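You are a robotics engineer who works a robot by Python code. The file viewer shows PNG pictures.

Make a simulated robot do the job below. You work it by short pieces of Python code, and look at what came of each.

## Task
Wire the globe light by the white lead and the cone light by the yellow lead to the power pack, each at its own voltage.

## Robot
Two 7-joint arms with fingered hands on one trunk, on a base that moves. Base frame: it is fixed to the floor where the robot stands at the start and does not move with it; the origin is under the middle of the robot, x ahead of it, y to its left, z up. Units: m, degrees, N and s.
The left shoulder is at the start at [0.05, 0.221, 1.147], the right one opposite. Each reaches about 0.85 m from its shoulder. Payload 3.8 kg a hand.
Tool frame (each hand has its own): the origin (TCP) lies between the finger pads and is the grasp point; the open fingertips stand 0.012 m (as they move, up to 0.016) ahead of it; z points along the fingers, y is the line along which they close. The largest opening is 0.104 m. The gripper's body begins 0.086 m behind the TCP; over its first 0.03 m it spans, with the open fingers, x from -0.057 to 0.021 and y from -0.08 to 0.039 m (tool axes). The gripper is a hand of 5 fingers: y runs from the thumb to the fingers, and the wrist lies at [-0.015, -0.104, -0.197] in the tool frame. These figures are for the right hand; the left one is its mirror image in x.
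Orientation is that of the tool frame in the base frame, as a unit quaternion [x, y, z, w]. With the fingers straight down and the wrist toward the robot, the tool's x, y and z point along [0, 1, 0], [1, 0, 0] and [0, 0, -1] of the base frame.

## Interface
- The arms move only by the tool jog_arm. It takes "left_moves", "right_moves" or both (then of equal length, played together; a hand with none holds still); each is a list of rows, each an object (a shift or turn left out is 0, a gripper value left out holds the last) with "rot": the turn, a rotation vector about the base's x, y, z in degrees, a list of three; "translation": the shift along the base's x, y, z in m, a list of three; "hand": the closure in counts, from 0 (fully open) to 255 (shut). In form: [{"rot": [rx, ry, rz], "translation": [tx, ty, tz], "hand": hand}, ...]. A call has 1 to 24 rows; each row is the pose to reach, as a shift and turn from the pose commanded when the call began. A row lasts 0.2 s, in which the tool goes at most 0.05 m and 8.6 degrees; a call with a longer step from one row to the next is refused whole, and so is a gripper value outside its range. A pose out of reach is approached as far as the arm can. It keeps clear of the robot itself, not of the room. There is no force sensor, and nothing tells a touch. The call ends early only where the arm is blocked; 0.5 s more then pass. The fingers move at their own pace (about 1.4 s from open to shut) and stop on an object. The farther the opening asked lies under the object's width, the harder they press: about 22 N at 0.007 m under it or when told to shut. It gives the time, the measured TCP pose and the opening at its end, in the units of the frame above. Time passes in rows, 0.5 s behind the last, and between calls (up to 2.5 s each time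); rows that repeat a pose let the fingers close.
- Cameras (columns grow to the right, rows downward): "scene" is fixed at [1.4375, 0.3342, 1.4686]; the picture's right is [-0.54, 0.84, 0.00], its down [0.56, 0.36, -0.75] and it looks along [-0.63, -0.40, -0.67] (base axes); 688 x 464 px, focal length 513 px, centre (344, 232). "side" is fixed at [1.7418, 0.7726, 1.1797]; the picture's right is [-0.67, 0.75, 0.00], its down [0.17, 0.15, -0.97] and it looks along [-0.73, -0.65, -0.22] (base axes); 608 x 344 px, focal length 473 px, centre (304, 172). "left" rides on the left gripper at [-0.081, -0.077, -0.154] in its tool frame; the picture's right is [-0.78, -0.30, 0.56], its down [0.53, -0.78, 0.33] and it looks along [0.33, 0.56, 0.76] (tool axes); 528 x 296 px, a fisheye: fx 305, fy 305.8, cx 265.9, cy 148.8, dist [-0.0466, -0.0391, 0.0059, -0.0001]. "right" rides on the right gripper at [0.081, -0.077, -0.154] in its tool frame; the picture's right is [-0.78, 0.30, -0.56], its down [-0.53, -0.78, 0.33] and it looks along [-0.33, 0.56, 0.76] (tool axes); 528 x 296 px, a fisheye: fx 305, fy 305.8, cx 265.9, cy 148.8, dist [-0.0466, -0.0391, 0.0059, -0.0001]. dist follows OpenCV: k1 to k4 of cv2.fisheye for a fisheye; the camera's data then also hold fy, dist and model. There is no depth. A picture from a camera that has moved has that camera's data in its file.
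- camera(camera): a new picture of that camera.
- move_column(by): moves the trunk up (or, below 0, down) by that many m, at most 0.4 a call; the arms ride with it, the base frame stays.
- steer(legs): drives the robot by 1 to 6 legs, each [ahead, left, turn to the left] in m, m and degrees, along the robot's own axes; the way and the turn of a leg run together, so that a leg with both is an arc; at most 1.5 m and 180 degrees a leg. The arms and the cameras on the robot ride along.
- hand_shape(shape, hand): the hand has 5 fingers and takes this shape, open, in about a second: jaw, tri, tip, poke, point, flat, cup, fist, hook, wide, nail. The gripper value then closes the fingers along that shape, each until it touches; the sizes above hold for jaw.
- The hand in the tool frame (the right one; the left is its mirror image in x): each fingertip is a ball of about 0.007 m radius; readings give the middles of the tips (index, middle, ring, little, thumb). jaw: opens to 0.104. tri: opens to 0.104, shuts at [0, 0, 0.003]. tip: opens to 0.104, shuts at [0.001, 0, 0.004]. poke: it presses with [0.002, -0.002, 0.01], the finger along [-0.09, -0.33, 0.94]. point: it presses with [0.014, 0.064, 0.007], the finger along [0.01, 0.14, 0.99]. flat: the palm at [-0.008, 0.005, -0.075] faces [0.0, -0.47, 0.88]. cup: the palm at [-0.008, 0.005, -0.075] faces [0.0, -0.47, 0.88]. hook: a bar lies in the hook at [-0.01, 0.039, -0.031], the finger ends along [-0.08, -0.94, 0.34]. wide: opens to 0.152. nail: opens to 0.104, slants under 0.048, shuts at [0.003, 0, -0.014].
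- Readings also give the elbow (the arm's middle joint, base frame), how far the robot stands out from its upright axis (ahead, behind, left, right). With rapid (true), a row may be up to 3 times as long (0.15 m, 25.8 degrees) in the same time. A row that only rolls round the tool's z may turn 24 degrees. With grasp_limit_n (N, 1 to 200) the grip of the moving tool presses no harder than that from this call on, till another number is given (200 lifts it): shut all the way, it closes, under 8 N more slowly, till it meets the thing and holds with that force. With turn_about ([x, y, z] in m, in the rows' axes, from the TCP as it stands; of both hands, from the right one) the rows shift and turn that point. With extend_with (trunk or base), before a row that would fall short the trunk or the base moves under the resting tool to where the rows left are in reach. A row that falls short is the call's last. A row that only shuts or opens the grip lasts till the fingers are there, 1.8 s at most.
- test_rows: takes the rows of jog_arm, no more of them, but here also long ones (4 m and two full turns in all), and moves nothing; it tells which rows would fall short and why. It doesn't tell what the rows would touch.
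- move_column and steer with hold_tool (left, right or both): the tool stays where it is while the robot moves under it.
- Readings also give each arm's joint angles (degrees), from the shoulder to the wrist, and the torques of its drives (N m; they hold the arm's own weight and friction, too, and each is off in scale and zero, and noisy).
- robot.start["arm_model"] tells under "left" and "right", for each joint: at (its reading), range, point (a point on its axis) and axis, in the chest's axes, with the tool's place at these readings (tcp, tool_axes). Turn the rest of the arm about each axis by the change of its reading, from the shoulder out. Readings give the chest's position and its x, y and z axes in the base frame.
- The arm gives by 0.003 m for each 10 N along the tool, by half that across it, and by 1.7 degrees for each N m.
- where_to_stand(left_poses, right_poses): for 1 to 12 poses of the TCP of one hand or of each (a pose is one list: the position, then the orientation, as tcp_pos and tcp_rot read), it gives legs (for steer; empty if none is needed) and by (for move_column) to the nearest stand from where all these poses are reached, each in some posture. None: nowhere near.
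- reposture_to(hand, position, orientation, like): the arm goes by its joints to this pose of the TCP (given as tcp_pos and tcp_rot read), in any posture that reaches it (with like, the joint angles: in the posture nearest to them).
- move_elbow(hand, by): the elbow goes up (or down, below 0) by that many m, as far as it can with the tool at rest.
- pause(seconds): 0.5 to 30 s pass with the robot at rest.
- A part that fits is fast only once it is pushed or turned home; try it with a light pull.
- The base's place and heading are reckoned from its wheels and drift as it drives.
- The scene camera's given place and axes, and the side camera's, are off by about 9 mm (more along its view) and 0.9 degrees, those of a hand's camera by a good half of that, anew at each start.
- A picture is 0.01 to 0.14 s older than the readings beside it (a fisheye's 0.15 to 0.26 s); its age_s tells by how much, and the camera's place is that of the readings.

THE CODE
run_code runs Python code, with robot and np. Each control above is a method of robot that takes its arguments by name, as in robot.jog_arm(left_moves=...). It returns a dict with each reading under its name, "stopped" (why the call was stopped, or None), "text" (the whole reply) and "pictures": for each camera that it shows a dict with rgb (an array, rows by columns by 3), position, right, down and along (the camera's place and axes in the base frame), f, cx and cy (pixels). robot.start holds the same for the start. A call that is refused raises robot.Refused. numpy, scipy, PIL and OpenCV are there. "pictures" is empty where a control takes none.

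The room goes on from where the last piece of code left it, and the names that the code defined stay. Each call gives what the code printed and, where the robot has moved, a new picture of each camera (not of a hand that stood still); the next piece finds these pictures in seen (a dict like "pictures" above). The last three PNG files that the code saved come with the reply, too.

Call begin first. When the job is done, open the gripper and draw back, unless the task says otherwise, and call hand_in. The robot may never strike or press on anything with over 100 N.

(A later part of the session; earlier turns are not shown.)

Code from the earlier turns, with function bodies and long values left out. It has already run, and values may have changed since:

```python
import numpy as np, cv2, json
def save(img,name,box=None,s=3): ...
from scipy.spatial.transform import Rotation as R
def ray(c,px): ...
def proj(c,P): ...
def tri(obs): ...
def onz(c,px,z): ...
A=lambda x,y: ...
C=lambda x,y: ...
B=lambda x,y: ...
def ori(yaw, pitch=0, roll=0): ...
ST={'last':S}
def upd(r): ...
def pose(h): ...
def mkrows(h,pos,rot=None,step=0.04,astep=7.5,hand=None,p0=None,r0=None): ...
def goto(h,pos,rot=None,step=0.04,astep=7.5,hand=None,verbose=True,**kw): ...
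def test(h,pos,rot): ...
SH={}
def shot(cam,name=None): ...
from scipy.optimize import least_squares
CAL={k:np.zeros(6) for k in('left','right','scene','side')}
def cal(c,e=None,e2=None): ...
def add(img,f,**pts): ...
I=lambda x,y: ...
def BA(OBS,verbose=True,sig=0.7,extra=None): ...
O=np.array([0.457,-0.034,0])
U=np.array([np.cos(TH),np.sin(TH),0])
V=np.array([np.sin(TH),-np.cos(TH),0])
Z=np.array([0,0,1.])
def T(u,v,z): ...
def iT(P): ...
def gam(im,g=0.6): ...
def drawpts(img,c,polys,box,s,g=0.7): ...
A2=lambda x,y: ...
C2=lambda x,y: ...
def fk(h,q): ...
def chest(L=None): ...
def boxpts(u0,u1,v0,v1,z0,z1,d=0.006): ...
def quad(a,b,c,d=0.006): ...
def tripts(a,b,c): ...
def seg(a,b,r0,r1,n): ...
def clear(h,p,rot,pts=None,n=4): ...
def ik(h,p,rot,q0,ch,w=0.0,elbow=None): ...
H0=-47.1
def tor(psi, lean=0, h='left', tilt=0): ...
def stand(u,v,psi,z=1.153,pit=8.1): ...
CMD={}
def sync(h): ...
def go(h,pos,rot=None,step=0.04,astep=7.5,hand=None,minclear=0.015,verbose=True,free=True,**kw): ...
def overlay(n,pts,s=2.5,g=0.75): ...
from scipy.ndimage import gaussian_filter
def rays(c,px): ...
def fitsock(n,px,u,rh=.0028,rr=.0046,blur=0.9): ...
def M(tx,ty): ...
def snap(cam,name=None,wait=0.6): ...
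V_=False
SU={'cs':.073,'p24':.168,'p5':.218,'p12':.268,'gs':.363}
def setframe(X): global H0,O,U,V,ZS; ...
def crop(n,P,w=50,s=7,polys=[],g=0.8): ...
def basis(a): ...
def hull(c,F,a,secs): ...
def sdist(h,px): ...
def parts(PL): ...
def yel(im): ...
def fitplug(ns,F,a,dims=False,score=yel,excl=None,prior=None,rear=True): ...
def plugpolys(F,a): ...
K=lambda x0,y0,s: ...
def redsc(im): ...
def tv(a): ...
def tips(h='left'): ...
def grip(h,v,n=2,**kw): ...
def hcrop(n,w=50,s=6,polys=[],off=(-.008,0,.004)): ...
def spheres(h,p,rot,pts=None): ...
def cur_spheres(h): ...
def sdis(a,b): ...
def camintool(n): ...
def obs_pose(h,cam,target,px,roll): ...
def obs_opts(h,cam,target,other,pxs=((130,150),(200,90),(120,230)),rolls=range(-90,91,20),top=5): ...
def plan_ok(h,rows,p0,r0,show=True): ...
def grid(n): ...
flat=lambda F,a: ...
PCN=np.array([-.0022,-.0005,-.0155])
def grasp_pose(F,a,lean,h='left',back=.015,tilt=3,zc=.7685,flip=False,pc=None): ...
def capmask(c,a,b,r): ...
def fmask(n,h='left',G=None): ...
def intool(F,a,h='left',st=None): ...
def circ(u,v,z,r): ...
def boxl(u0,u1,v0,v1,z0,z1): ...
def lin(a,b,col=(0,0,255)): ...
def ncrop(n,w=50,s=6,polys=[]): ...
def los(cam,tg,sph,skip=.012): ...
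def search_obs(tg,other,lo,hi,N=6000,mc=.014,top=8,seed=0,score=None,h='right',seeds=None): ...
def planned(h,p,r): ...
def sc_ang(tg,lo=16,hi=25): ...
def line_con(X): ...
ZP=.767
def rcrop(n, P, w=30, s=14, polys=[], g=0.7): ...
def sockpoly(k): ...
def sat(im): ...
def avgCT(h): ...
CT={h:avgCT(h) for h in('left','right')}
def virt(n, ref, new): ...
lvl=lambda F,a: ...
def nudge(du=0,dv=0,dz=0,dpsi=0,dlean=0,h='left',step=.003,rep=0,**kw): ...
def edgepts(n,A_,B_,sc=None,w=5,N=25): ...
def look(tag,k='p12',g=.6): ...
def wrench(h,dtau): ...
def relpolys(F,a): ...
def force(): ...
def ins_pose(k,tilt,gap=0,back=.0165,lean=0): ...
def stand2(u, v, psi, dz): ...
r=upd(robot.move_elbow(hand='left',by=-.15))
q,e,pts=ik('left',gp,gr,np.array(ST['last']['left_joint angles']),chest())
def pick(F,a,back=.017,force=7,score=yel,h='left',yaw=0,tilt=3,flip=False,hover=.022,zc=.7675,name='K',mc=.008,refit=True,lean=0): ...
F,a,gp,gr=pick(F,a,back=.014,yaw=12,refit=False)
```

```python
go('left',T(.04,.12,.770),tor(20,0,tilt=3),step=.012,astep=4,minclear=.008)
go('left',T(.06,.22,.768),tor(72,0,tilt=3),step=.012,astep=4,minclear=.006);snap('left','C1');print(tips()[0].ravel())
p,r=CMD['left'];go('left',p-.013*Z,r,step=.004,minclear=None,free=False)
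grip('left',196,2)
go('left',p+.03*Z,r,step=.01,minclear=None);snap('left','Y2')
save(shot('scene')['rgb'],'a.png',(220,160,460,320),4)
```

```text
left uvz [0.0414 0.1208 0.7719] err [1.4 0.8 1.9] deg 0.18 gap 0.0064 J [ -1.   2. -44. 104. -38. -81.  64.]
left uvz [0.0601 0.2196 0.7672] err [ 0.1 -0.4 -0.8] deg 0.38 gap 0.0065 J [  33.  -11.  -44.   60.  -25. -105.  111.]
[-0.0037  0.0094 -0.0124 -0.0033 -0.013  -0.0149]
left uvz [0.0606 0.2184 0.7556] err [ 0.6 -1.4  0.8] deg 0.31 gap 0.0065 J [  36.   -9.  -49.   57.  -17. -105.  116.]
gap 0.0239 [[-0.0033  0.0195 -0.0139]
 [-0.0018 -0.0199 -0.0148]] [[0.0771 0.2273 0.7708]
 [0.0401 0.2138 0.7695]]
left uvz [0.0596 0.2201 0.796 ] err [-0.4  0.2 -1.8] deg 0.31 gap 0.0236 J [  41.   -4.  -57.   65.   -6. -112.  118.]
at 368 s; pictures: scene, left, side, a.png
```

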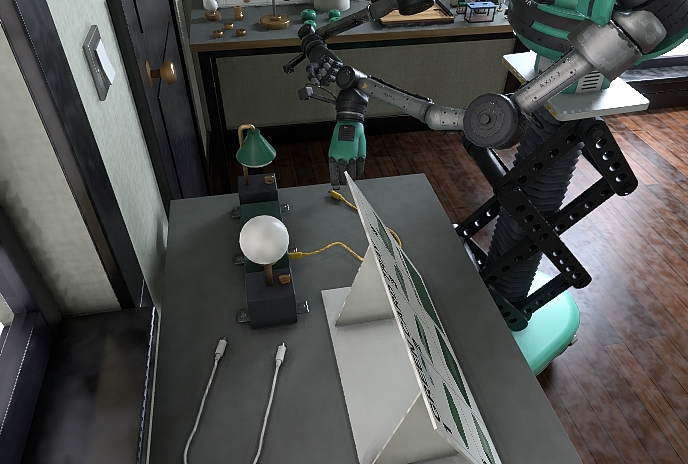

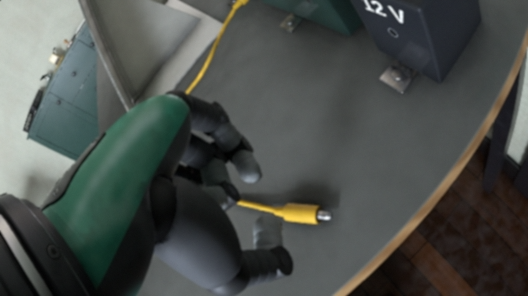

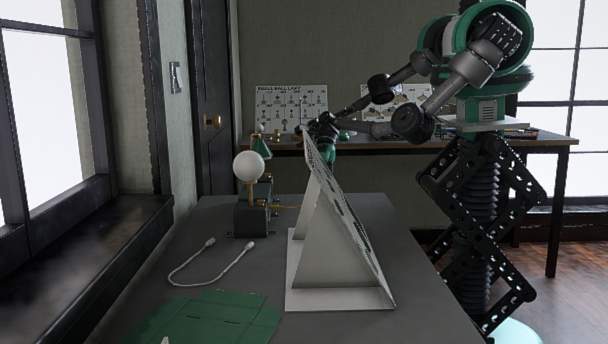

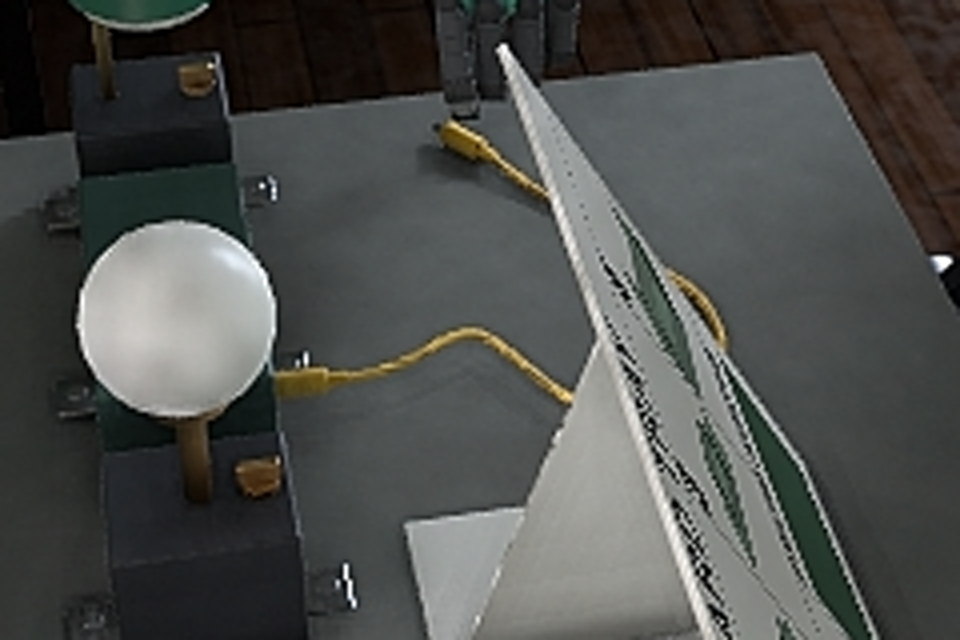

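```python
go('left',T(.18,.2,.93),tor(30,0,tilt=15))
go('right',T(-.26,.17,1.0),None)
rr=upd(robot.reposture_to(hand='right',position=T(-.22,.2,1.05).tolist(),orientation=ori(H0,15).as_quat().tolist(),like=[25,35,-20,130,25,-85,35]));sync('right');print(rr['right_joint angles'])
r=upd(robot.steer(legs=[[0,-.21,0]]));r=upd(robot.move_column(by=-.07));upd(robot.pause(seconds=.6));sync('left');sync('right')
x,y,hd=r['robot x, y, heading'];print(iT([x,y,0]),hd-H0,iT(r['left_tcp_pos']),iT(r['right_tcp_pos']),r['chest position'])
```

```text
left uvz [0.1797 0.2008 0.9317] err [-0.3  0.8  1.7] deg 0.15 gap 0.0236 J [  36.   37.  -58.  123.   -6. -106.   84.]
right uvz [-0.2607  0.1706  1.0028] err [-0.7  0.6  2.8] deg 0.23 gap 0.0002 J [ 24.  61. -29.  72. -31.  96. -61.]
[13.4, 50.8, -4.6, 136.1, 32.7, -80.4, 35.9]
[-0.1757 -0.2632  0.    ] -1.3267184684280977 [-0.0334  0.1961  0.8605] [-0.4318  0.1934  0.9819] [0.1563, 0.0373, 1.1614]
at 379 s; pictures: scene, right, left, side
```

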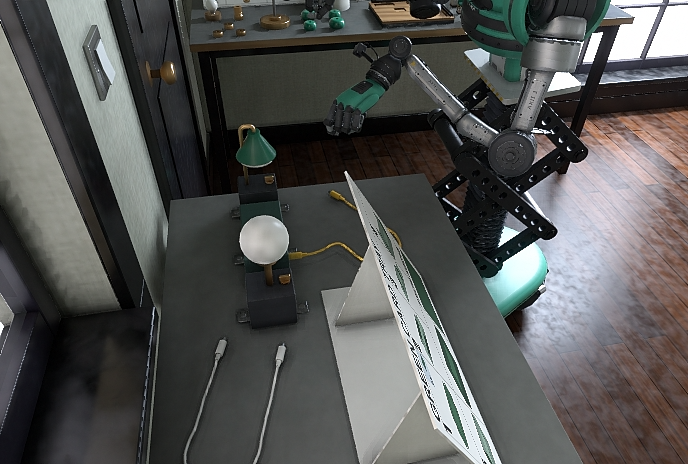

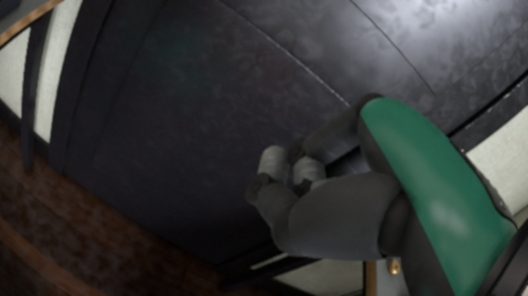

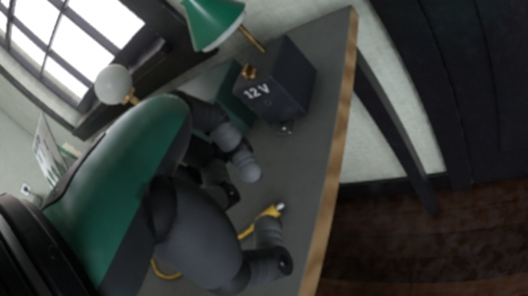

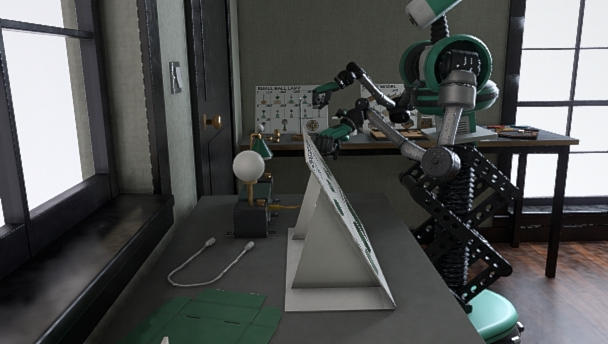

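```python
LFREE=np.ones((296,528),np.uint8);cv2.fillPoly(LFREE,[np.array([(0,185),(45,195),(95,125),(165,85),(200,90),(275,160),(275,205),(305,235),(300,280),(250,296),(0,296)],np.int32)],0);LFREE[:8]=0;LFREE[-8:]=0;LFREE[:,-8:]=0
def findsock(n,k,R_=10):
    c=cal(SH[n]);P=T(SU[k],.357,ZS);q=proj(c,P);d=c['position']-P;d/=np.linalg.norm(d)
    M_=LFREE if SH[n]['cam']=='left' else LFREE[:,::-1]
    if not(0<q[0]<527 and 0<q[1]<295) or not M_[int(q[1]),int(q[0])] or -d@V<.33:return None
    J=np.array([proj(c,P+.001*U)-q,proj(c,P+.001*Z)-q]).T/.001;Ji=np.linalg.inv(J);w=int(np.linalg.norm(J,2)*.007)+2
    yy,xx=np.mgrid[-w:w+1,-w:w+1];rr=np.hypot(Ji[0,0]*xx+Ji[0,1]*yy,Ji[1,0]*xx+Ji[1,1]*yy)
    t=gaussian_filter(np.where(rr<.0028,-1.,np.where(rr<.0046,.6,0.)),.9).astype(np.float32)
    g=SH[n]['rgb'].astype(np.float32).mean(2);g=cv2.copyMakeBorder(g,w,w,w,w,cv2.BORDER_REFLECT);m=cv2.matchTemplate(g,t,cv2.TM_CCOEFF_NORMED)
    x0,y0=int(q[0]),int(q[1]);mm=np.full_like(m,-1);sl=np.s_[max(0,y0-R_):y0+R_+1,max(0,x0-R_):x0+R_+1];mm[sl]=m[sl];iy,ix=np.unravel_index(mm.argmax(),mm.shape)
    if mm.max()<.6:return None
    p2,e=fitsock(n,(ix,iy),SU[k])
    return p2 if np.abs(p2-[ix,iy]).max()<1.5 else None
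def relocate(ns,ks=('cs','p24','p5','p12','gs'),R_=10,apply=True):
    global O,U,V,H0
    ob={(n,k):findsock(n,k,R_) for n in ns for k in ks};ob={k:v for k,v in ob.items() if v is not None};ns=[n for n in ns if any(k[0]==n for k in ob)]
    C0=T(.2,.357,0)
    def pt(x,k):return C0+R.from_rotvec(Z*x[2]).apply(T(SU[k],.357,ZS)-C0)+x[0]*U+x[1]*V+x[3]*Z
    def res(x):
        Hh=x[4:].reshape(-1,6);cc={n:cal(SH[n],None,Hh[i]) for i,n in enumerate(ns)}
        return np.r_[np.concatenate([(proj(cc[n],pt(x,k))-px)/.25 for (n,k),px in ob.items()]),(Hh/np.repeat([.00065,.001],3)).ravel(),x[2]/.02,x[3]/.0004]
    s=least_squares(res,np.zeros(4+6*len(ns)),loss='soft_l1',f_scale=2,x_scale=.001);x=s.x;sd_=np.sqrt(np.diag(np.linalg.inv(s.jac.T@s.jac)))[:4]
    rr=res(x)[:2*len(ob)].reshape(-1,2)*.25
    print('obs',[k for k in ob]);print('du,dv mm',x[:2]*1000,'dth',np.degrees(x[2]),'dz',x[3]*1000,'sd',sd_*1000,'rms',np.sqrt((rr**2).mean()),'max',np.abs(rr).max())
    if apply:
        Rz=R.from_rotvec(Z*x[2]);O=C0+Rz.apply(O-C0)+x[0]*U+x[1]*V;U=Rz.apply(U);V=Rz.apply(V);H0+=np.degrees(x[2])
    return x
go('left',T(.12,.25,.85),tor(10,5,tilt=35),verbose=V_);snap('left','M1')
go('left',T(.19,.26,.85),tor(30,10,tilt=30),verbose=V_);snap('left','M2')
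go('left',T(.15,.24,.84),tor(65,30,tilt=10),verbose=V_);snap('left','M3')
go('left',T(.07,.25,.84),tor(60,30,tilt=20),verbose=V_);snap('left','M4')
go('left',T(.08,.21,.82),tor(40,10,tilt=15),verbose=V_);snap('left','M5')
go('left',T(.10,.22,.81),tor(-10,0,tilt=30),verbose=V_);snap('left','M6')
ns=['M%d'%i for i in range(1,7)];relocate(ns)
ims=[overlay(n,[T(u,.357,ZS) for u in SU.values()],1.6) for n in ns]
save(np.vstack([np.hstack(ims[i:i+2]) for i in range(0,len(ims),2)]),'a.png',None,1)
```

```text
obs [('M1', 'p24'), ('M2', 'p24'), ('M3', 'p24'), ('M5', 'p24'), ('M5', 'p5'), ('M6', 'cs')]
du,dv mm [0.0339 1.4318] dth -0.006378466939645763 dz -0.041719346573001574 sd [0.488  0.7158 8.6031 0.3592] rms 0.09514652956917628 max 0.20790707787597285
at 391 s; pictures: scene, left, side, a.png
```

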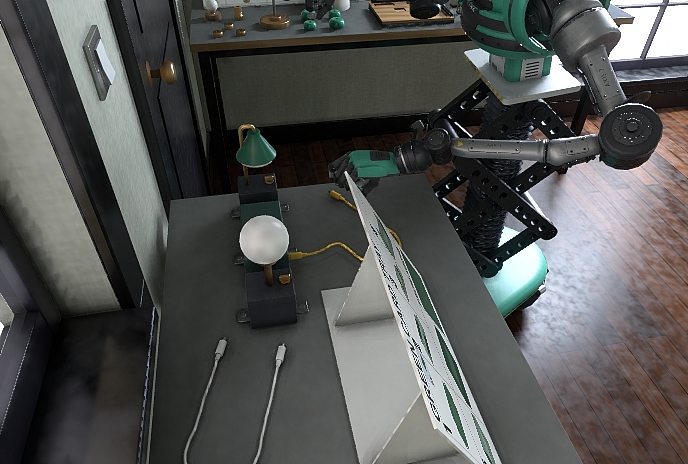

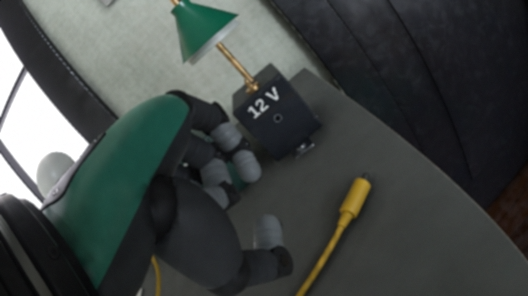

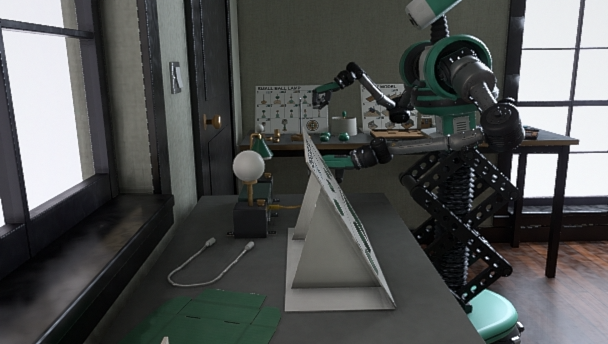

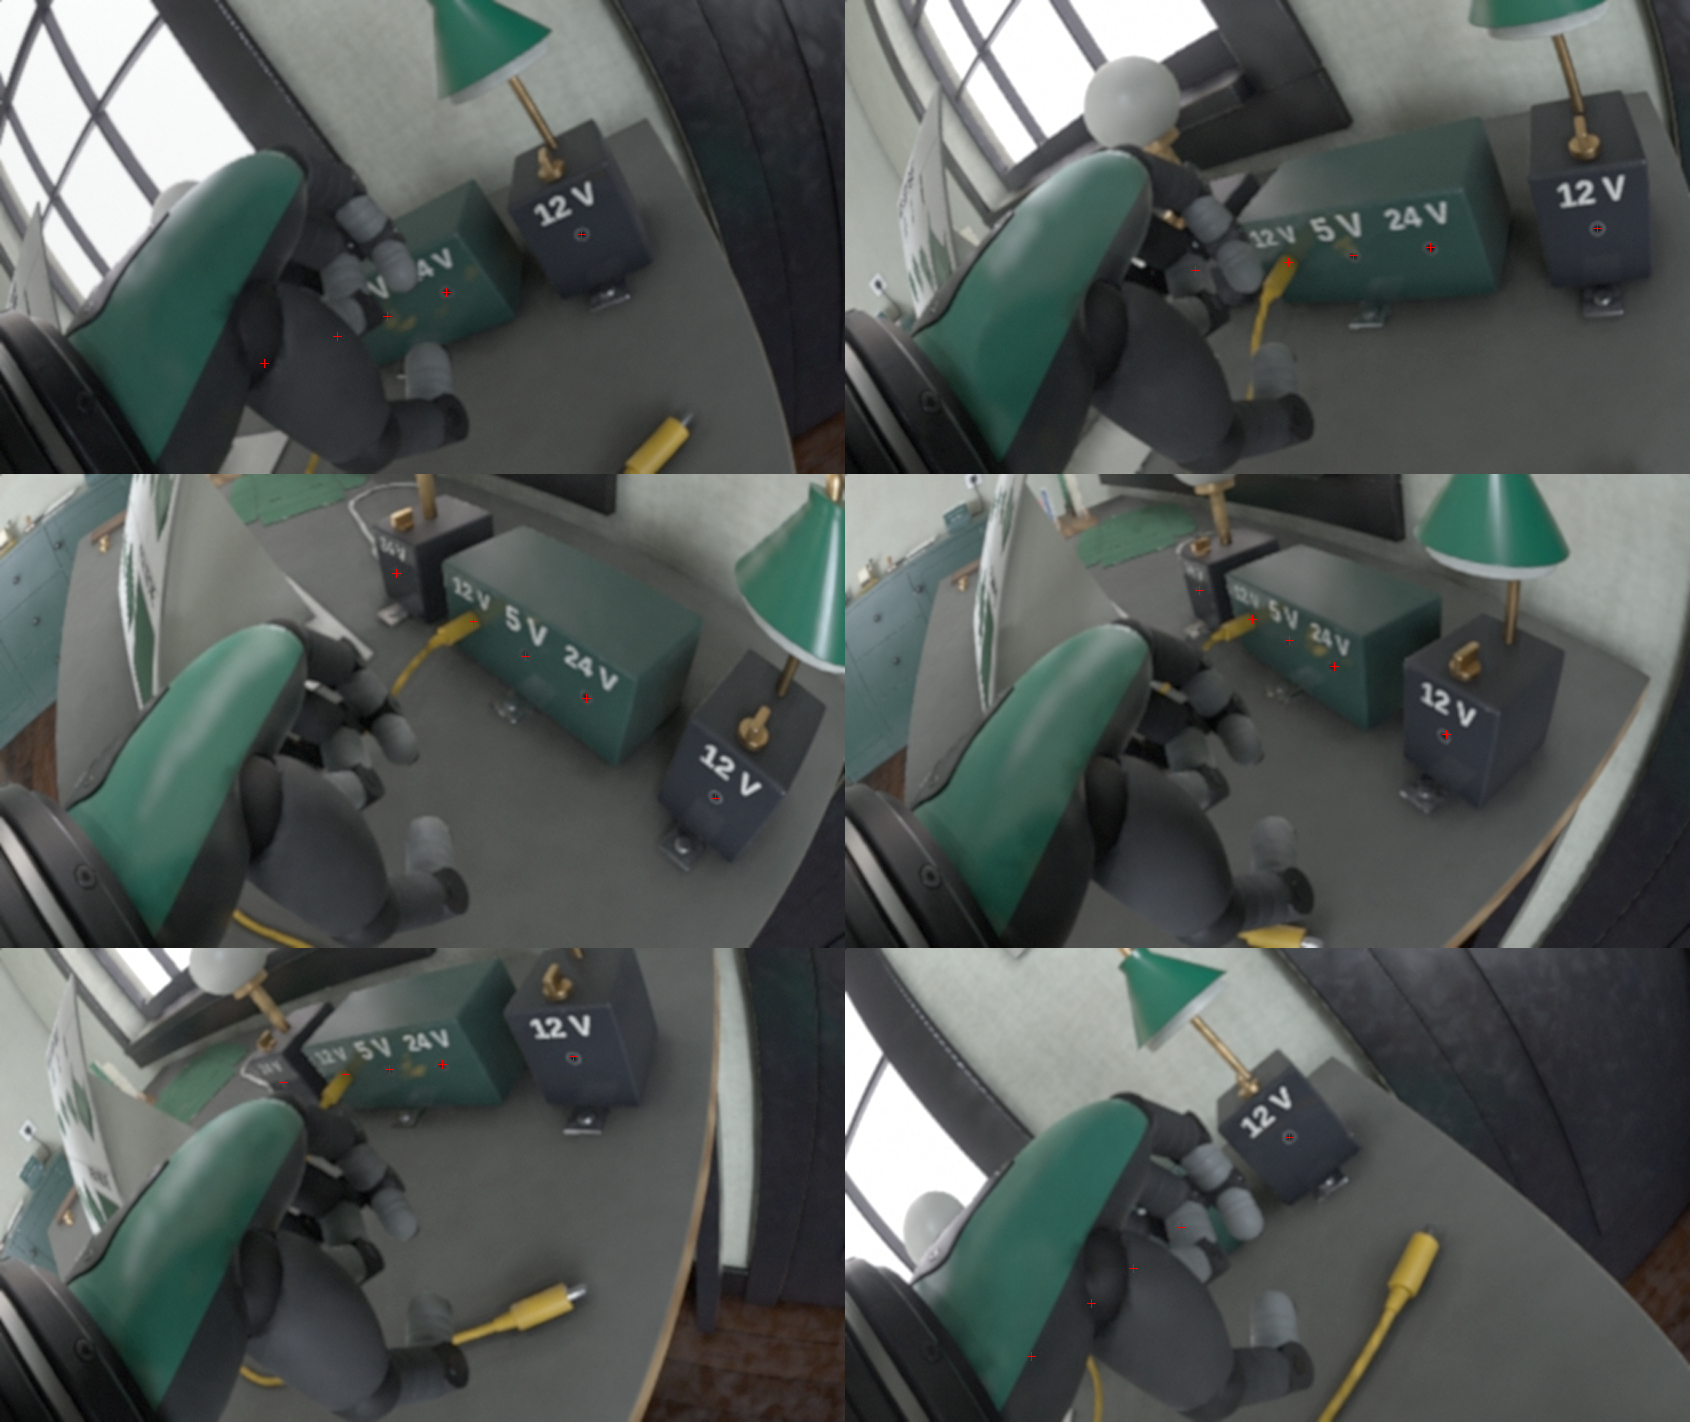

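```python
def findsock(n,k,R_=10):
    c=cal(SH[n]);P=T(SU[k],.357,ZS);q=proj(c,P);d=c['position']-P;d/=np.linalg.norm(d)
    M_=LFREE if SH[n]['cam']=='left' else LFREE[:,::-1]
    if not(0<q[0]<527 and 0<q[1]<295) or not M_[int(q[1]),int(q[0])] or -d@V<.33:return None
    J=np.array([proj(c,P+.001*U)-q,proj(c,P+.001*Z)-q]).T/.001;Ji=np.linalg.inv(J);w=int(np.linalg.norm(J,2)*.0065)+2
    yy,xx=np.mgrid[-w:w+1,-w:w+1];rr=np.hypot(Ji[0,0]*xx+Ji[0,1]*yy,Ji[1,0]*xx+Ji[1,1]*yy)
    g=SH[n]['rgb'].astype(np.float32).mean(2);g=cv2.copyMakeBorder(g,w,w,w,w,cv2.BORDER_REFLECT)
    m=np.max([cv2.matchTemplate(g,gaussian_filter(np.where(rr<rh,-1.,np.where(rr<ro,rw,0.)),.9).astype(np.float32),cv2.TM_CCOEFF_NORMED) for rw in(.4,1.,2.) for rh,ro in((.0028,.0046),(.003,.0042))],0)
    x0,y0=int(q[0]),int(q[1]);mm=np.full_like(m,-1);sl=np.s_[max(0,y0-R_):y0+R_+1,max(0,x0-R_):x0+R_+1];mm[sl]=m[sl];iy,ix=np.unravel_index(mm.argmax(),mm.shape)
    if mm.max()<.6:return None
    p2,e=fitsock(n,(ix,iy),SU[k])
    return p2 if np.abs(p2-[ix,iy]).max()<1.5 else None
relocate(ns,('cs','p24','p5'),R_=4)
c5,c6=cal(SH['M5']),cal(SH['M6']);m5,m6=M(0,2),M(1,2)
fr=tri([(c5,m5(567,1299)),(c6,m6(1425,1240))]);re=tri([(c5,m5(517,1316)),(c6,m6(1403,1289))]);print(iT(fr[0]),fr[1],iT(re[0]),re[1])
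F,a,_=fitplug(['M5','M6'],fr[0],fr[0]-re[0]);print(iT(F),tv(a))
save(np.hstack([crop(n,F-.008*a,40,7,plugpolys(F,a)) for n in('M5','M6','M1')]),'b.png',None,1)
```

```text
obs [('M1', 'cs'), ('M1', 'p24'), ('M2', 'cs'), ('M2', 'p24'), ('M3', 'cs'), ('M3', 'p24'), ('M4', 'cs'), ('M5', 'cs'), ('M5', 'p24'), ('M5', 'p5'), ('M6', 'cs')]
du,dv mm [-0.0269 -0.3669] dth -0.13424285026317295 dz 0.016346573687587 sd [0.3396 0.4693 2.3465 0.2914] rms 0.09313984862119142 max 0.2413038310027673
[0.0441 0.2314 0.7695] [array([-0.8, -0.9]), array([1.2, 0. ])] [0.0644 0.2182 0.767 ] [array([0., 0.]), array([-0.1, -0. ])]
[0.0451 0.2333 0.7674] [-0.744   0.665  -0.0654]
M5 box 304 181 s 7
M6 box 318 152 s 7
M1 box 375 216 s 7
at 391 s; pictures: b.png
```

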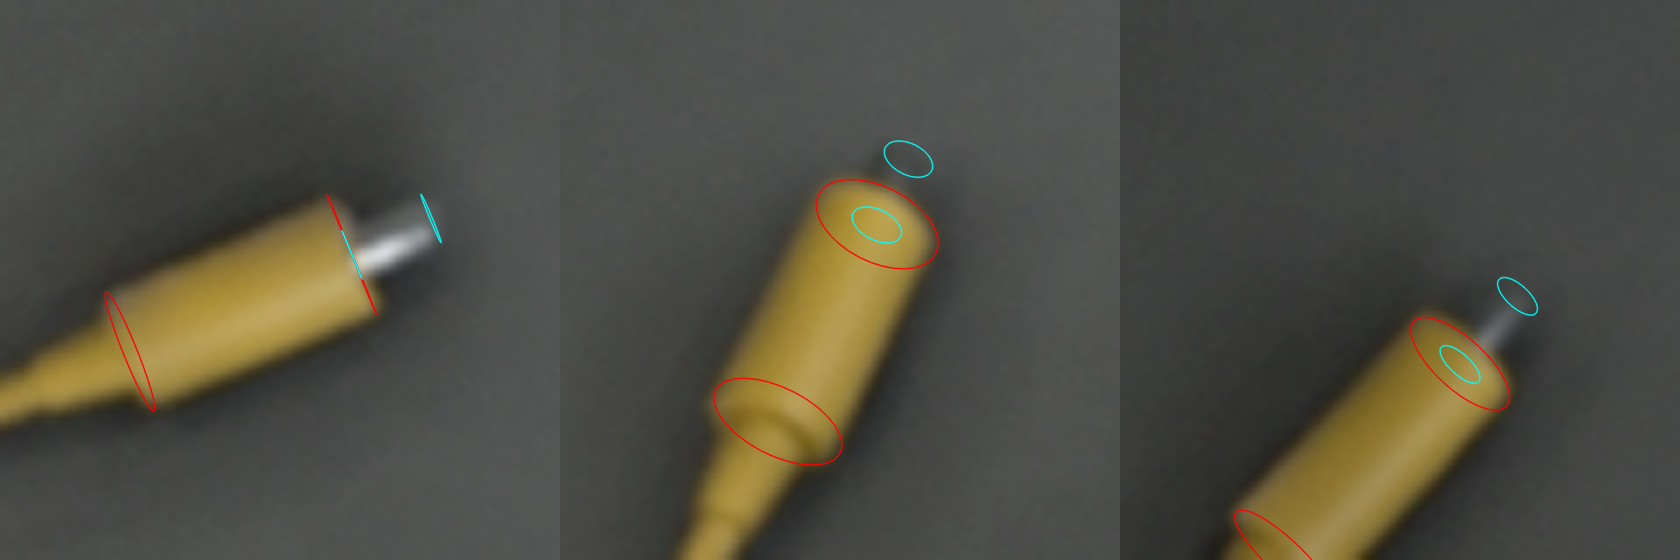

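```python
F,a,gp,gr=pick(F,a,back=.017,mc=.006)
p,r=ins_pose('cs',15,.004);q,e,pts=ik('left',p,r,np.array([55,5,-44,45,0,-105,112.]),chest());print(np.round(q),e,[c for c in clear('left',p,r,pts,30) if c[2] in('cone','csw') or c[1] in('fore','elbow')][:6])
oth=spheres('left',p,r,pts)
```

```text
left uvz [0.0607 0.222  0.7729] err [ 0.4  0.5 -1.1] deg 0.13 gap 0.0236 J [ 15.  27. -25. 113. -10. -94.  69.]
plug [0.047  0.2341 0.767 ] [-0.7667  0.642  -0.    ]
K0 box 238 150 s 6
left uvz [0.0628 0.223  0.7534] err [0.3 0.2 2.4] deg 0.11 gap 0.0243 J [ 14.  28. -26. 111.  -9. -90.  70.]
[0.0723 0.2395 0.7683 0.0484 0.2087 0.7681]
gap 0.0064 [-0.0041  0.0093 -0.0132 -0.0031 -0.0137 -0.0146]
K1 box 216 146 s 6
K2 box 215 145 s 6
[  58.   10.  -48.   52.   -6. -112.  112.] 5.945345702549667e-05 [(0.005, 'palm', 'csw'), (0.008, 'idx', 'csw'), (0.013, 'palm', 'cone'), (0.024, 'flange', 'cone'), (0.029, 'curl', 'csw'), (0.029, 'thumb', 'cone')]
at 402 s; pictures: scene, left, side, b.png
```

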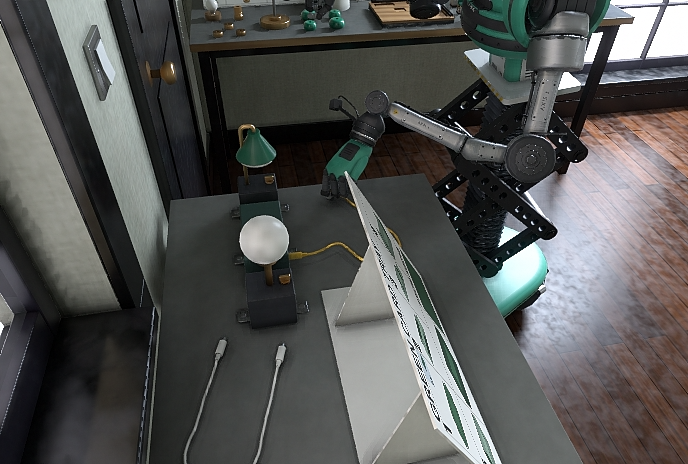

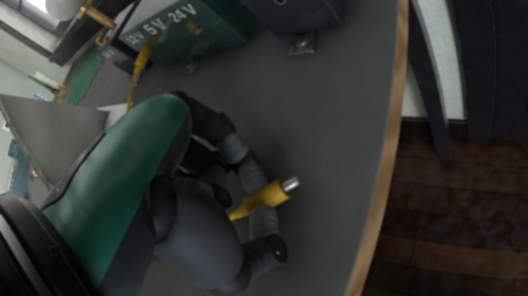

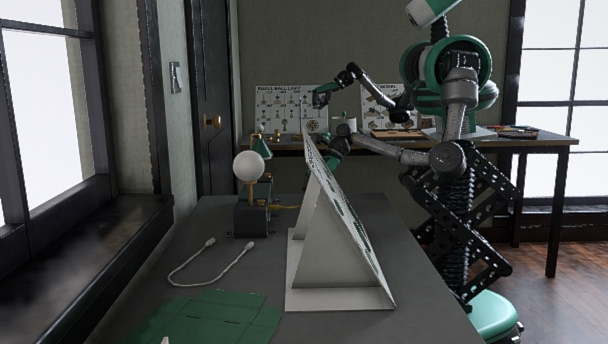

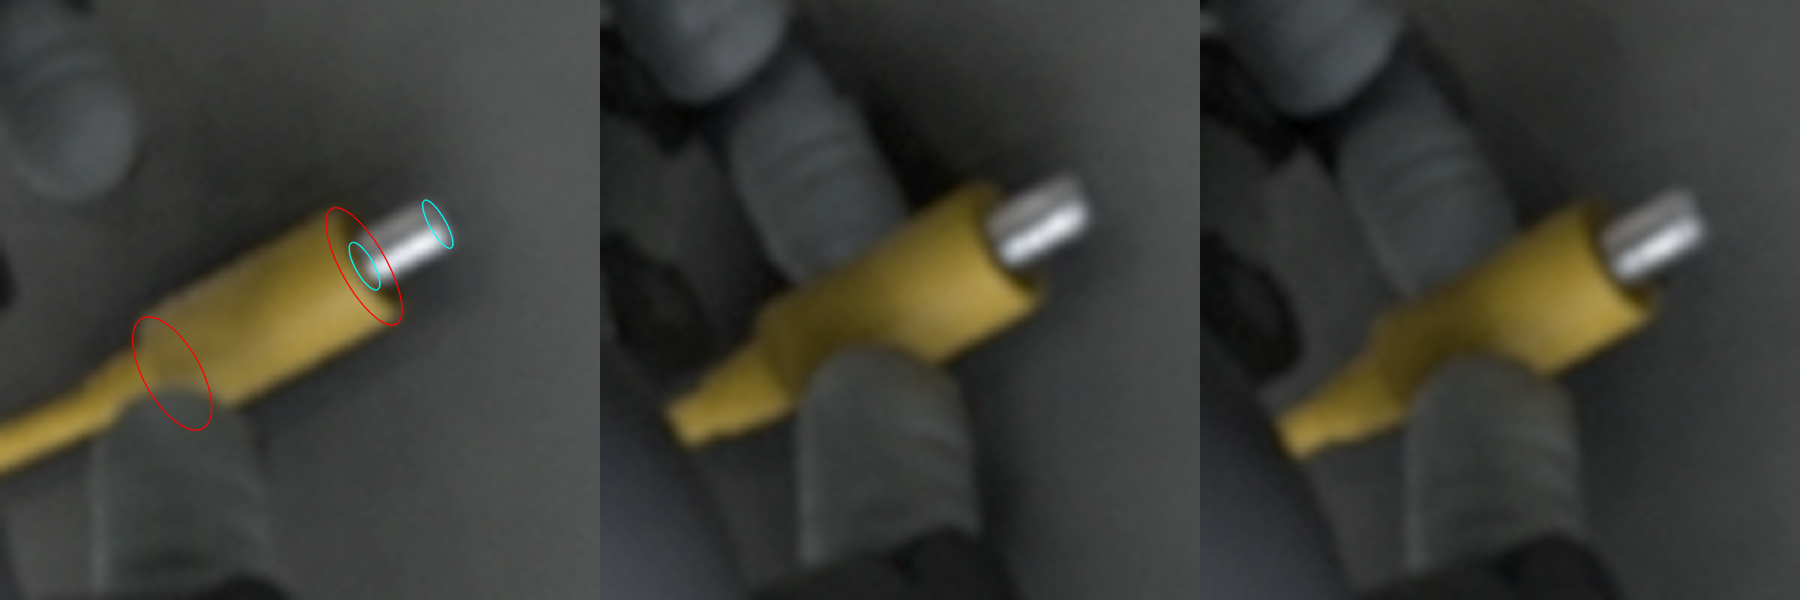

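```python
go('left',T(.066,.25,.780),tor(65,0,tilt=8),step=.01,astep=4,minclear=.008)
p,r=ins_pose('cs',15,.028,back=.0145)
go('left',p,r,step=.01,astep=4,minclear=.008);snap('left','C1');print(tips()[0].ravel())
save(ncrop('C1',50,7),'b.png',None,1)
oth=np.vstack([oth,cur_spheres('left')]);tg=T(.073,.35,.80)
oo=search_obs(tg,oth,(-.2,.27,.775),(-.0,.345,.83),N=20000,score=sc_ang(tg,9,16),top=10,mc=.02,seeds=([35,15,-55,70,-60,30,-60],[35,15,-55,70,-20,30,50]))
```

```text
left uvz [0.065  0.25   0.7795] err [-1.  -0.  -0.5] deg 0.47 gap 0.0063 J [  25.   16.  -28.   99.  -24. -106.   82.]
left uvz [0.0781 0.3114 0.7888] err [-0.3 -0.1  0.2] deg 0.33 gap 0.0063 J [  46.    3.  -25.   62.  -34. -112.   99.]
[-0.0041  0.0093 -0.0132 -0.0024 -0.013  -0.0154]
C1 box 219 144 s 7
77 cands
0 0.331 cam [-0.1751  0.3284  0.7763] px [ 51. 175.] roll -151 cl 0.035 [ 53.   5. -63.  42. -55.  72. -81.] tcp [-0.0345  0.2165  0.7986]
1 0.355 cam [-0.178   0.333   0.7808] px [142. 265.] roll 159 cl 0.03 [  47.   -9.  -49.   26.  -62.   31. -128.] tcp [-0.0093  0.3148  0.7174]
2 0.356 cam [-0.1427  0.3425  0.7853] px [ 37. 236.] roll 177 cl 0.026 [ 55.  -4. -67.  31. -72.  54. -99.] tcp [-0.0092  0.244   0.7128]
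3 0.374 cam [-0.1918  0.3333  0.7806] px [ 52. 149.] roll -172 cl 0.057 [  49.    5.  -58.   40.  -62.   68. -104.] tcp [-0.0527  0.2184  0.7643]
4 0.379 cam [-0.189   0.3354  0.7803] px [ 83. 104.] roll -178 cl 0.043 [  50.   -2.  -52.   26.  -57.   73. -122.] tcp [-0.0463  0.224   0.775 ]
5 0.382 cam [-0.1825  0.3378  0.7834] px [101. 198.] roll -131 cl 0.023 [ 57.   2. -59.  37. -55.  76. -55.] tcp [-0.0286  0.2553  0.8315]
6 0.405 cam [-0.1855  0.342   0.7756] px [ 80. 116.] roll -147 cl 0.042 [ 55.   1. -61.  30. -44.  81. -89.] tcp [-0.0501  0.2354  0.8312]
7 0.407 cam [-0.1798  0.3441  0.7795] px [159. 256.] roll -126 cl 0.025 [ 64.  -8. -61.  21. -60.  76. -44.] tcp [-0.0128  0.2781  0.8032]
8 0.408 cam [-0.1875  0.3424  0.7791] px [ 87. 193.] roll -145 cl 0.044 [ 56.   4. -63.  39. -53.  73. -71.] tcp [-0.039   0.2432  0.8092]
9 0.42 cam [-0.1927  0.3439  0.7884] px [104. 258.] roll -177 cl 0.052 [ 52.   6. -67.  47. -72.  46. -83.] tcp [-0.0372  0.2704  0.7317]
at 406 s; pictures: scene, left, side, b.png
```

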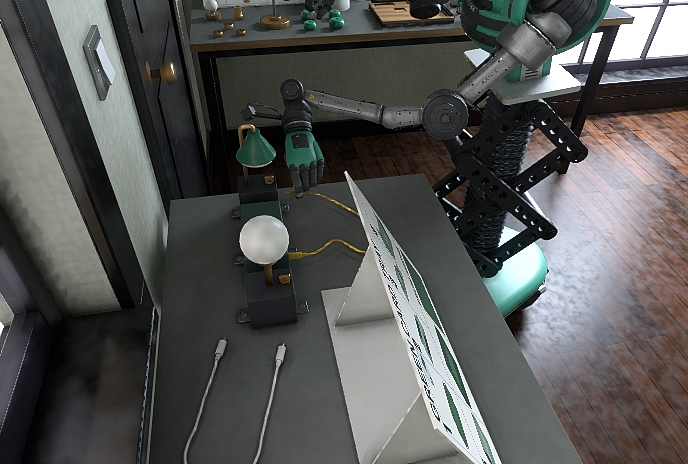

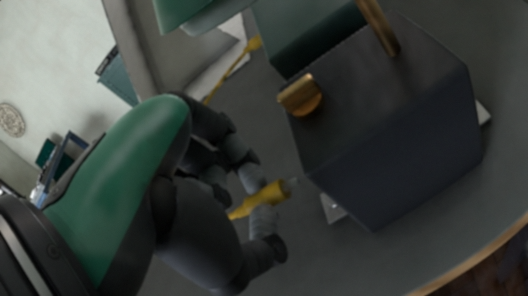

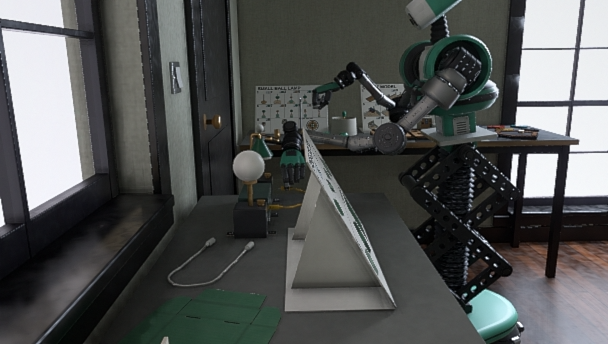

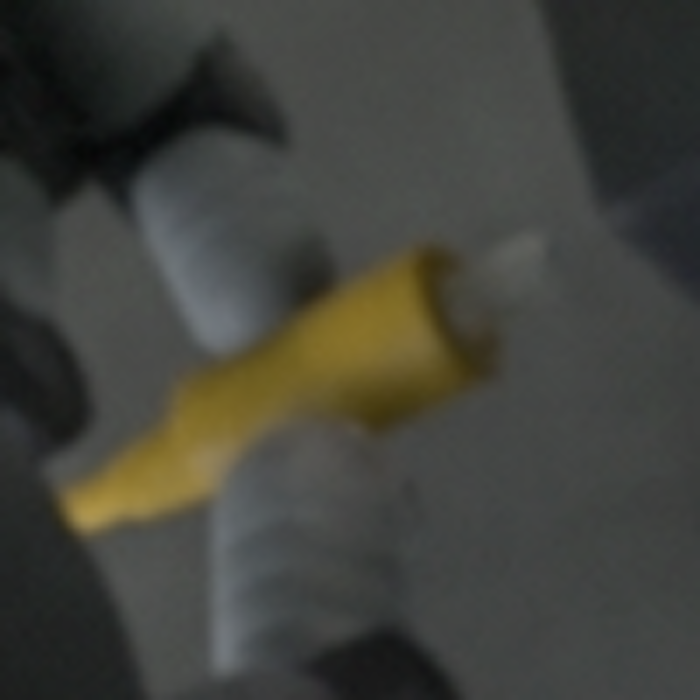

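```python
def best_obs(cams,tg,oth,rolls,pxs,q0,top=4,h='right'):
    best=[];ch=chest()
    for cam in cams:
      for ro in rolls:
        for px in pxs:
            p,r=obs_pose(h,T(*cam),tg,px,ro)
            if min(clear(h,p,r,None,1)[0][0],sdis(spheres(h,p,r),oth))<.015:continue
            st=iT(spheres(h,p,r)[:,:3])
            if ((st[:,2]<.762)&(st[:,0]>-.06)&(st[:,1]>0)).any():continue
            q,e,pts=ik(h,p,r,np.array(q0,float),ch)
            if e<.5:best.append((round(min(clear(h,p,r,pts,1)[0][0],sdis(spheres(h,p,r,pts),oth)),3),cam,ro,px,np.round(q),p,r))
    best.sort(key=lambda b:-b[0])
    for b in best[:top]:print(b[:5],iT(b[5]))
    return best
bo=best_obs([(-.12,.295,.797)],tg,oth,range(-165,-99,10),((60,170),(90,150),(60,120),(100,200)),[53,5,-63,42,-55,72,-81.])
bo2=best_obs([(-.15,.285,.797)],tg,oth,range(-165,-99,10),((60,170),(90,150),(60,120),(100,200)),[53,5,-63,42,-55,72,-81.])
```

```text
(0.023, (-0.12, 0.295, 0.797), -145, (60, 120), array([ 47.,   4., -61.,  56., -54.,  53., -71.])) [0.0364 0.2157 0.8422]
(0.016, (-0.12, 0.295, 0.797), -135, (60, 170), array([ 52.,   4., -65.,  56., -54.,  55., -54.])) [0.0401 0.225  0.8445]
(0.03, (-0.15, 0.285, 0.797), -145, (60, 120), array([ 45.,  10., -61.,  64., -54.,  53., -70.])) [0.0069 0.2067 0.842 ]
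(0.028, (-0.15, 0.285, 0.797), -135, (60, 170), array([ 50.,  10., -65.,  64., -54.,  53., -52.])) [0.0106 0.216  0.8442]
(0.026, (-0.15, 0.285, 0.797), -135, (60, 120), array([ 45.,  10., -59.,  64., -52.,  56., -62.])) [0.0041 0.2155 0.862 ]
(0.024, (-0.15, 0.285, 0.797), -145, (90, 150), array([ 46.,  10., -64.,  66., -57.,  44., -60.])) [0.0176 0.2278 0.8347]
at 406 s; pictures: none, as the robot has not moved
```

```python
p,r=bo2[0][5:]
pre=T(-.24,.2,.87);q,e,pts=ik('right',pre,r,np.array([25,40,-45,80,-50,60,-65.]),chest());print(np.round(q),e)
pre0=T(-.33,.2,.9);q,e,pts=ik('right',pre0,r,q,chest());print(np.round(q),e)
rr=upd(robot.reposture_to(hand='right',position=pre0.tolist(),orientation=r.as_quat().tolist(),like=q.tolist()));sync('right');print(rr['right_joint angles'],iT(rr['right_tcp_pos']))
go('right',p-.13*U-.02*V,r);go('right',p,r,step=.02)
nudge(0,8,0,verbose=False)
snap('right','I1');shot('left','I1l')
def sockoff(n,k):
    pp=proj(cal(SH[n]),T(SU[k],.357,ZS));q,e=fitsock(n,pp,SU[k]);c=cal(SH[n]);o,d=ray(c,q);P=T(SU[k],.357,ZS);return tv(o+d*((P-o)@d)-P),q-pp,e
print(sockoff('I1','cs'))
p,r=pose('left');F,a=p+r.apply([-.018,-.002,-.013]),r.apply([-1,0,0])
F,a,_=fitplug(['I1l','I1'],F,a,score=sat,excl={n:fmask(n) for n in('I1l','I1')});print(iT(F),tv(a),intool(F,a),'tip',iT(F+a*.009))
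save(np.hstack([rcrop('I1',T(.073,.335,.801),35,12,pp,g=.55) for pp in([],plugpolys(F,a)+sockpoly('cs'))]),'a.png',None,1)
save(ncrop('I1l',45,9,plugpolys(F,a)),'b.png',None,1)
```

```text
[ 33.  40. -42.  81. -48.  73. -70.] 5.007597237147307e-05
[ 33.  49. -37.  80. -42.  82. -71.] 2.6880171003927554e-05
[32.6, 49.1, -37.5, 80.1, -41.7, 82.0, -71.0] [-0.3296  0.2014  0.8989]
right uvz [-0.1234  0.1837  0.8436] err [-0.3 -2.9  1.6] deg 0.75 gap 0.0002 J [ 34.  28. -50.  80. -56.  62. -68.]
right uvz [0.0061 0.2058 0.8423] err [-0.9 -0.9  0.3] deg 0.38 gap 0.0002 J [ 42.   8. -56.  65. -61.  55. -67.]
(array([ 0.0005, -0.0016, -0.0002]), array([ 1.8845, -0.0701]), np.float64(4.161436213906263))
[0.078  0.3352 0.7973] [ 0.0879  0.9908 -0.103 ] (array([-0.0159,  0.0018, -0.0089]), array([-0.9916,  0.0438,  0.1215])) tip [0.0788 0.3441 0.7964]
I1l box 224 150 s 9
at 415 s; pictures: scene, right, left, side, a.png, b.png
```

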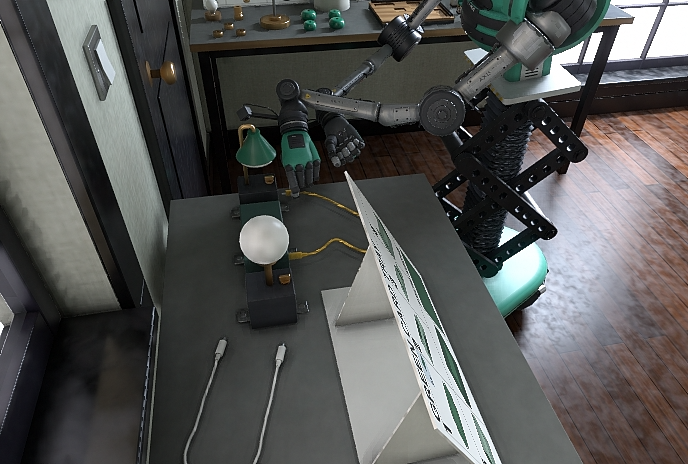

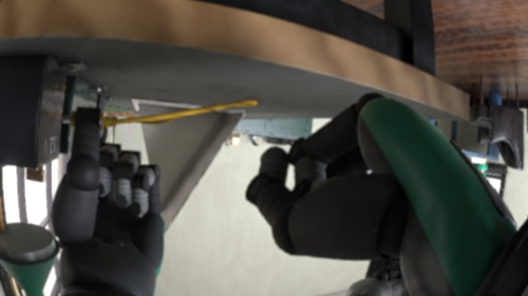

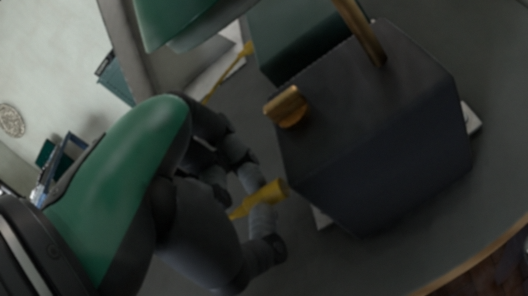

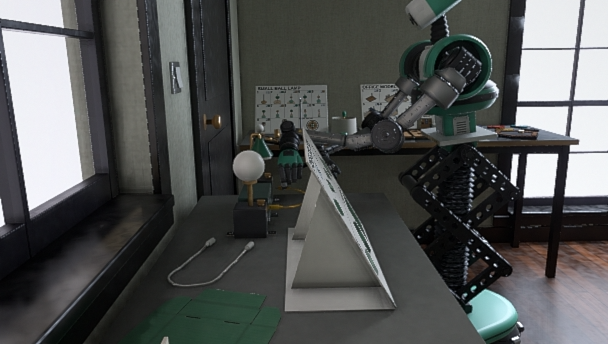

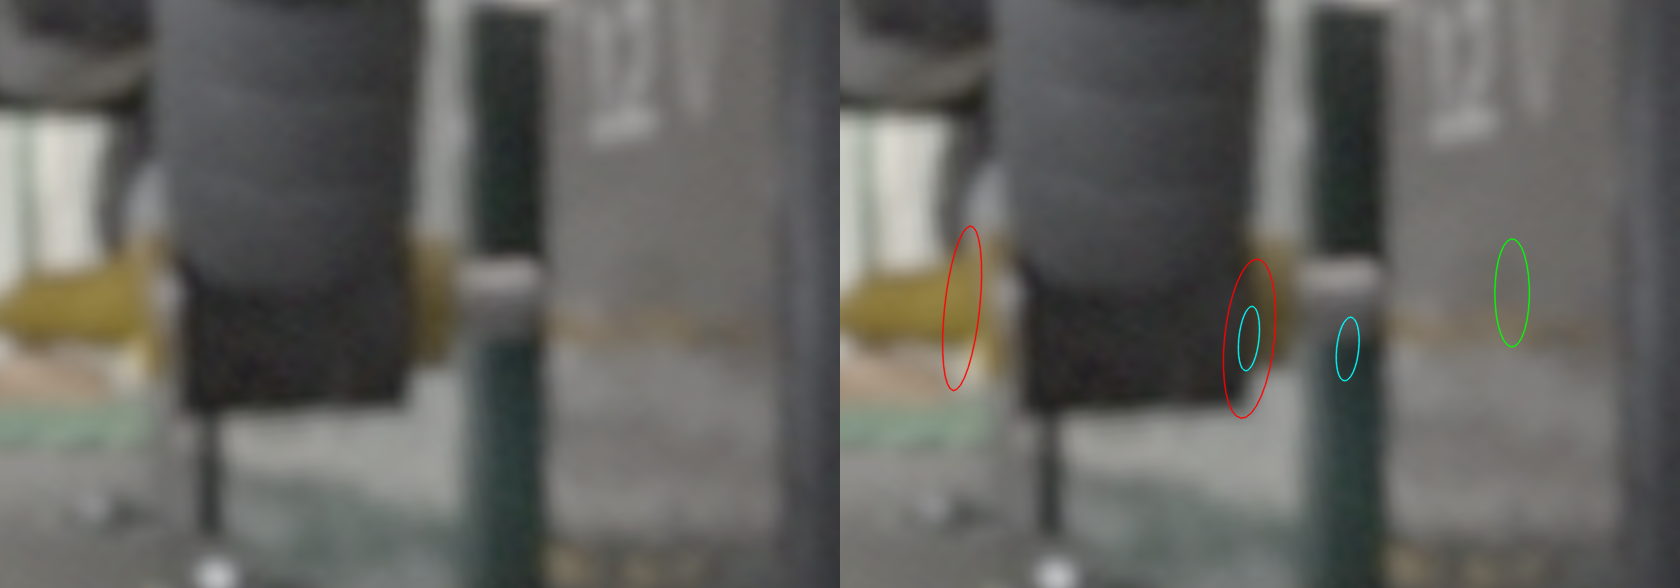

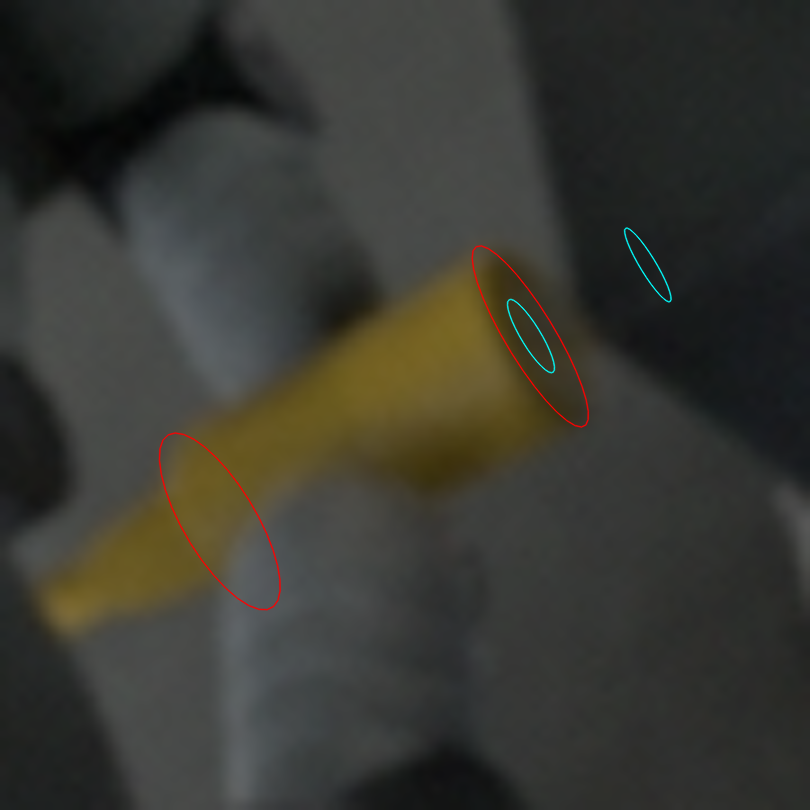

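```python
def virtual(n,p,r,new,h='left'):
    # picture n with the hand at pose p,r; CT already holds the mount correction, so undo it for cal()
    ct,cr=CT[h];Mx=(r*cr).as_matrix();e=CAL[h];M0=Mx@R.from_rotvec(e[3:]).as_matrix().T
    c=dict(SH[n]);c['position']=p+r.apply(ct)-M0@e[:3];c['right'],c['down'],c['along']=M0.T;c['tp'],c['tr']=p,r
    st=dict(c['state']);st[h+'_tcp_pos']=p;st[h+'_tcp_rot']=r.as_quat();c['state']=st;SH[new]=c
def estpose(ns,cmds,h='left'):
    d=[]
    for n,pc in zip(ns,cmds):
        c=cal(SH[n]);d.append(SH[n]['tp']-pc);d.append(c['position']-SH[n]['tr'].apply(CT[h][0])-pc)
    return np.mean(d,0)
pc,rc_=CMD['left'];off=estpose(['C1','I1l'],[pc-.008*V,pc]);print('reading-cmd',tv(off)*1000,np.degrees((SH['I1l']['tr']*rc_.inv()).as_rotvec()))
for n in('C1','I1l'):
    virtual(n,pc+off*.7,SH['I1l']['tr'],'V1')
    F,a=pc+rc_.apply([-.018,-.002,-.013]),V.copy()
    F,a,_=fitplug(['V1'],F,a,score=sat,excl={'V1':fmask('V1')},prior=lambda F,a:np.array([(F[2]-(ZS-.0004))*5000,(a[2]-.02)*200]));print(n,iT(F),tv(a),intool(F,a,st=SH['V1']['state']),'tip',iT(F+a*.009))
    if n=='C1':im=ncrop('V1',45,9,plugpolys(F,a))
save(np.hstack([im,ncrop('V1',45,9,plugpolys(F,a))]),'b.png',None,1)
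```

```text
reading-cmd [-0.7316 -0.0484  0.0634] [-0.1935  0.0027 -0.0986]
C1 [0.0734 0.3371 0.8007] [-0.0435  0.9989  0.0198] (array([-0.0178, -0.0015, -0.0127]), array([-0.9982, -0.052 , -0.0307])) tip [0.073  0.3461 0.8009]
V1 box 224 149 s 9
I1l [0.0745 0.3369 0.8007] [-0.0247  0.9995  0.0198] (array([-0.0175, -0.0004, -0.0124]), array([-0.9991, -0.0339, -0.026 ])) tip [0.0743 0.3459 0.8009]
V1 box 224 149 s 9
at 415 s; pictures: b.png
```

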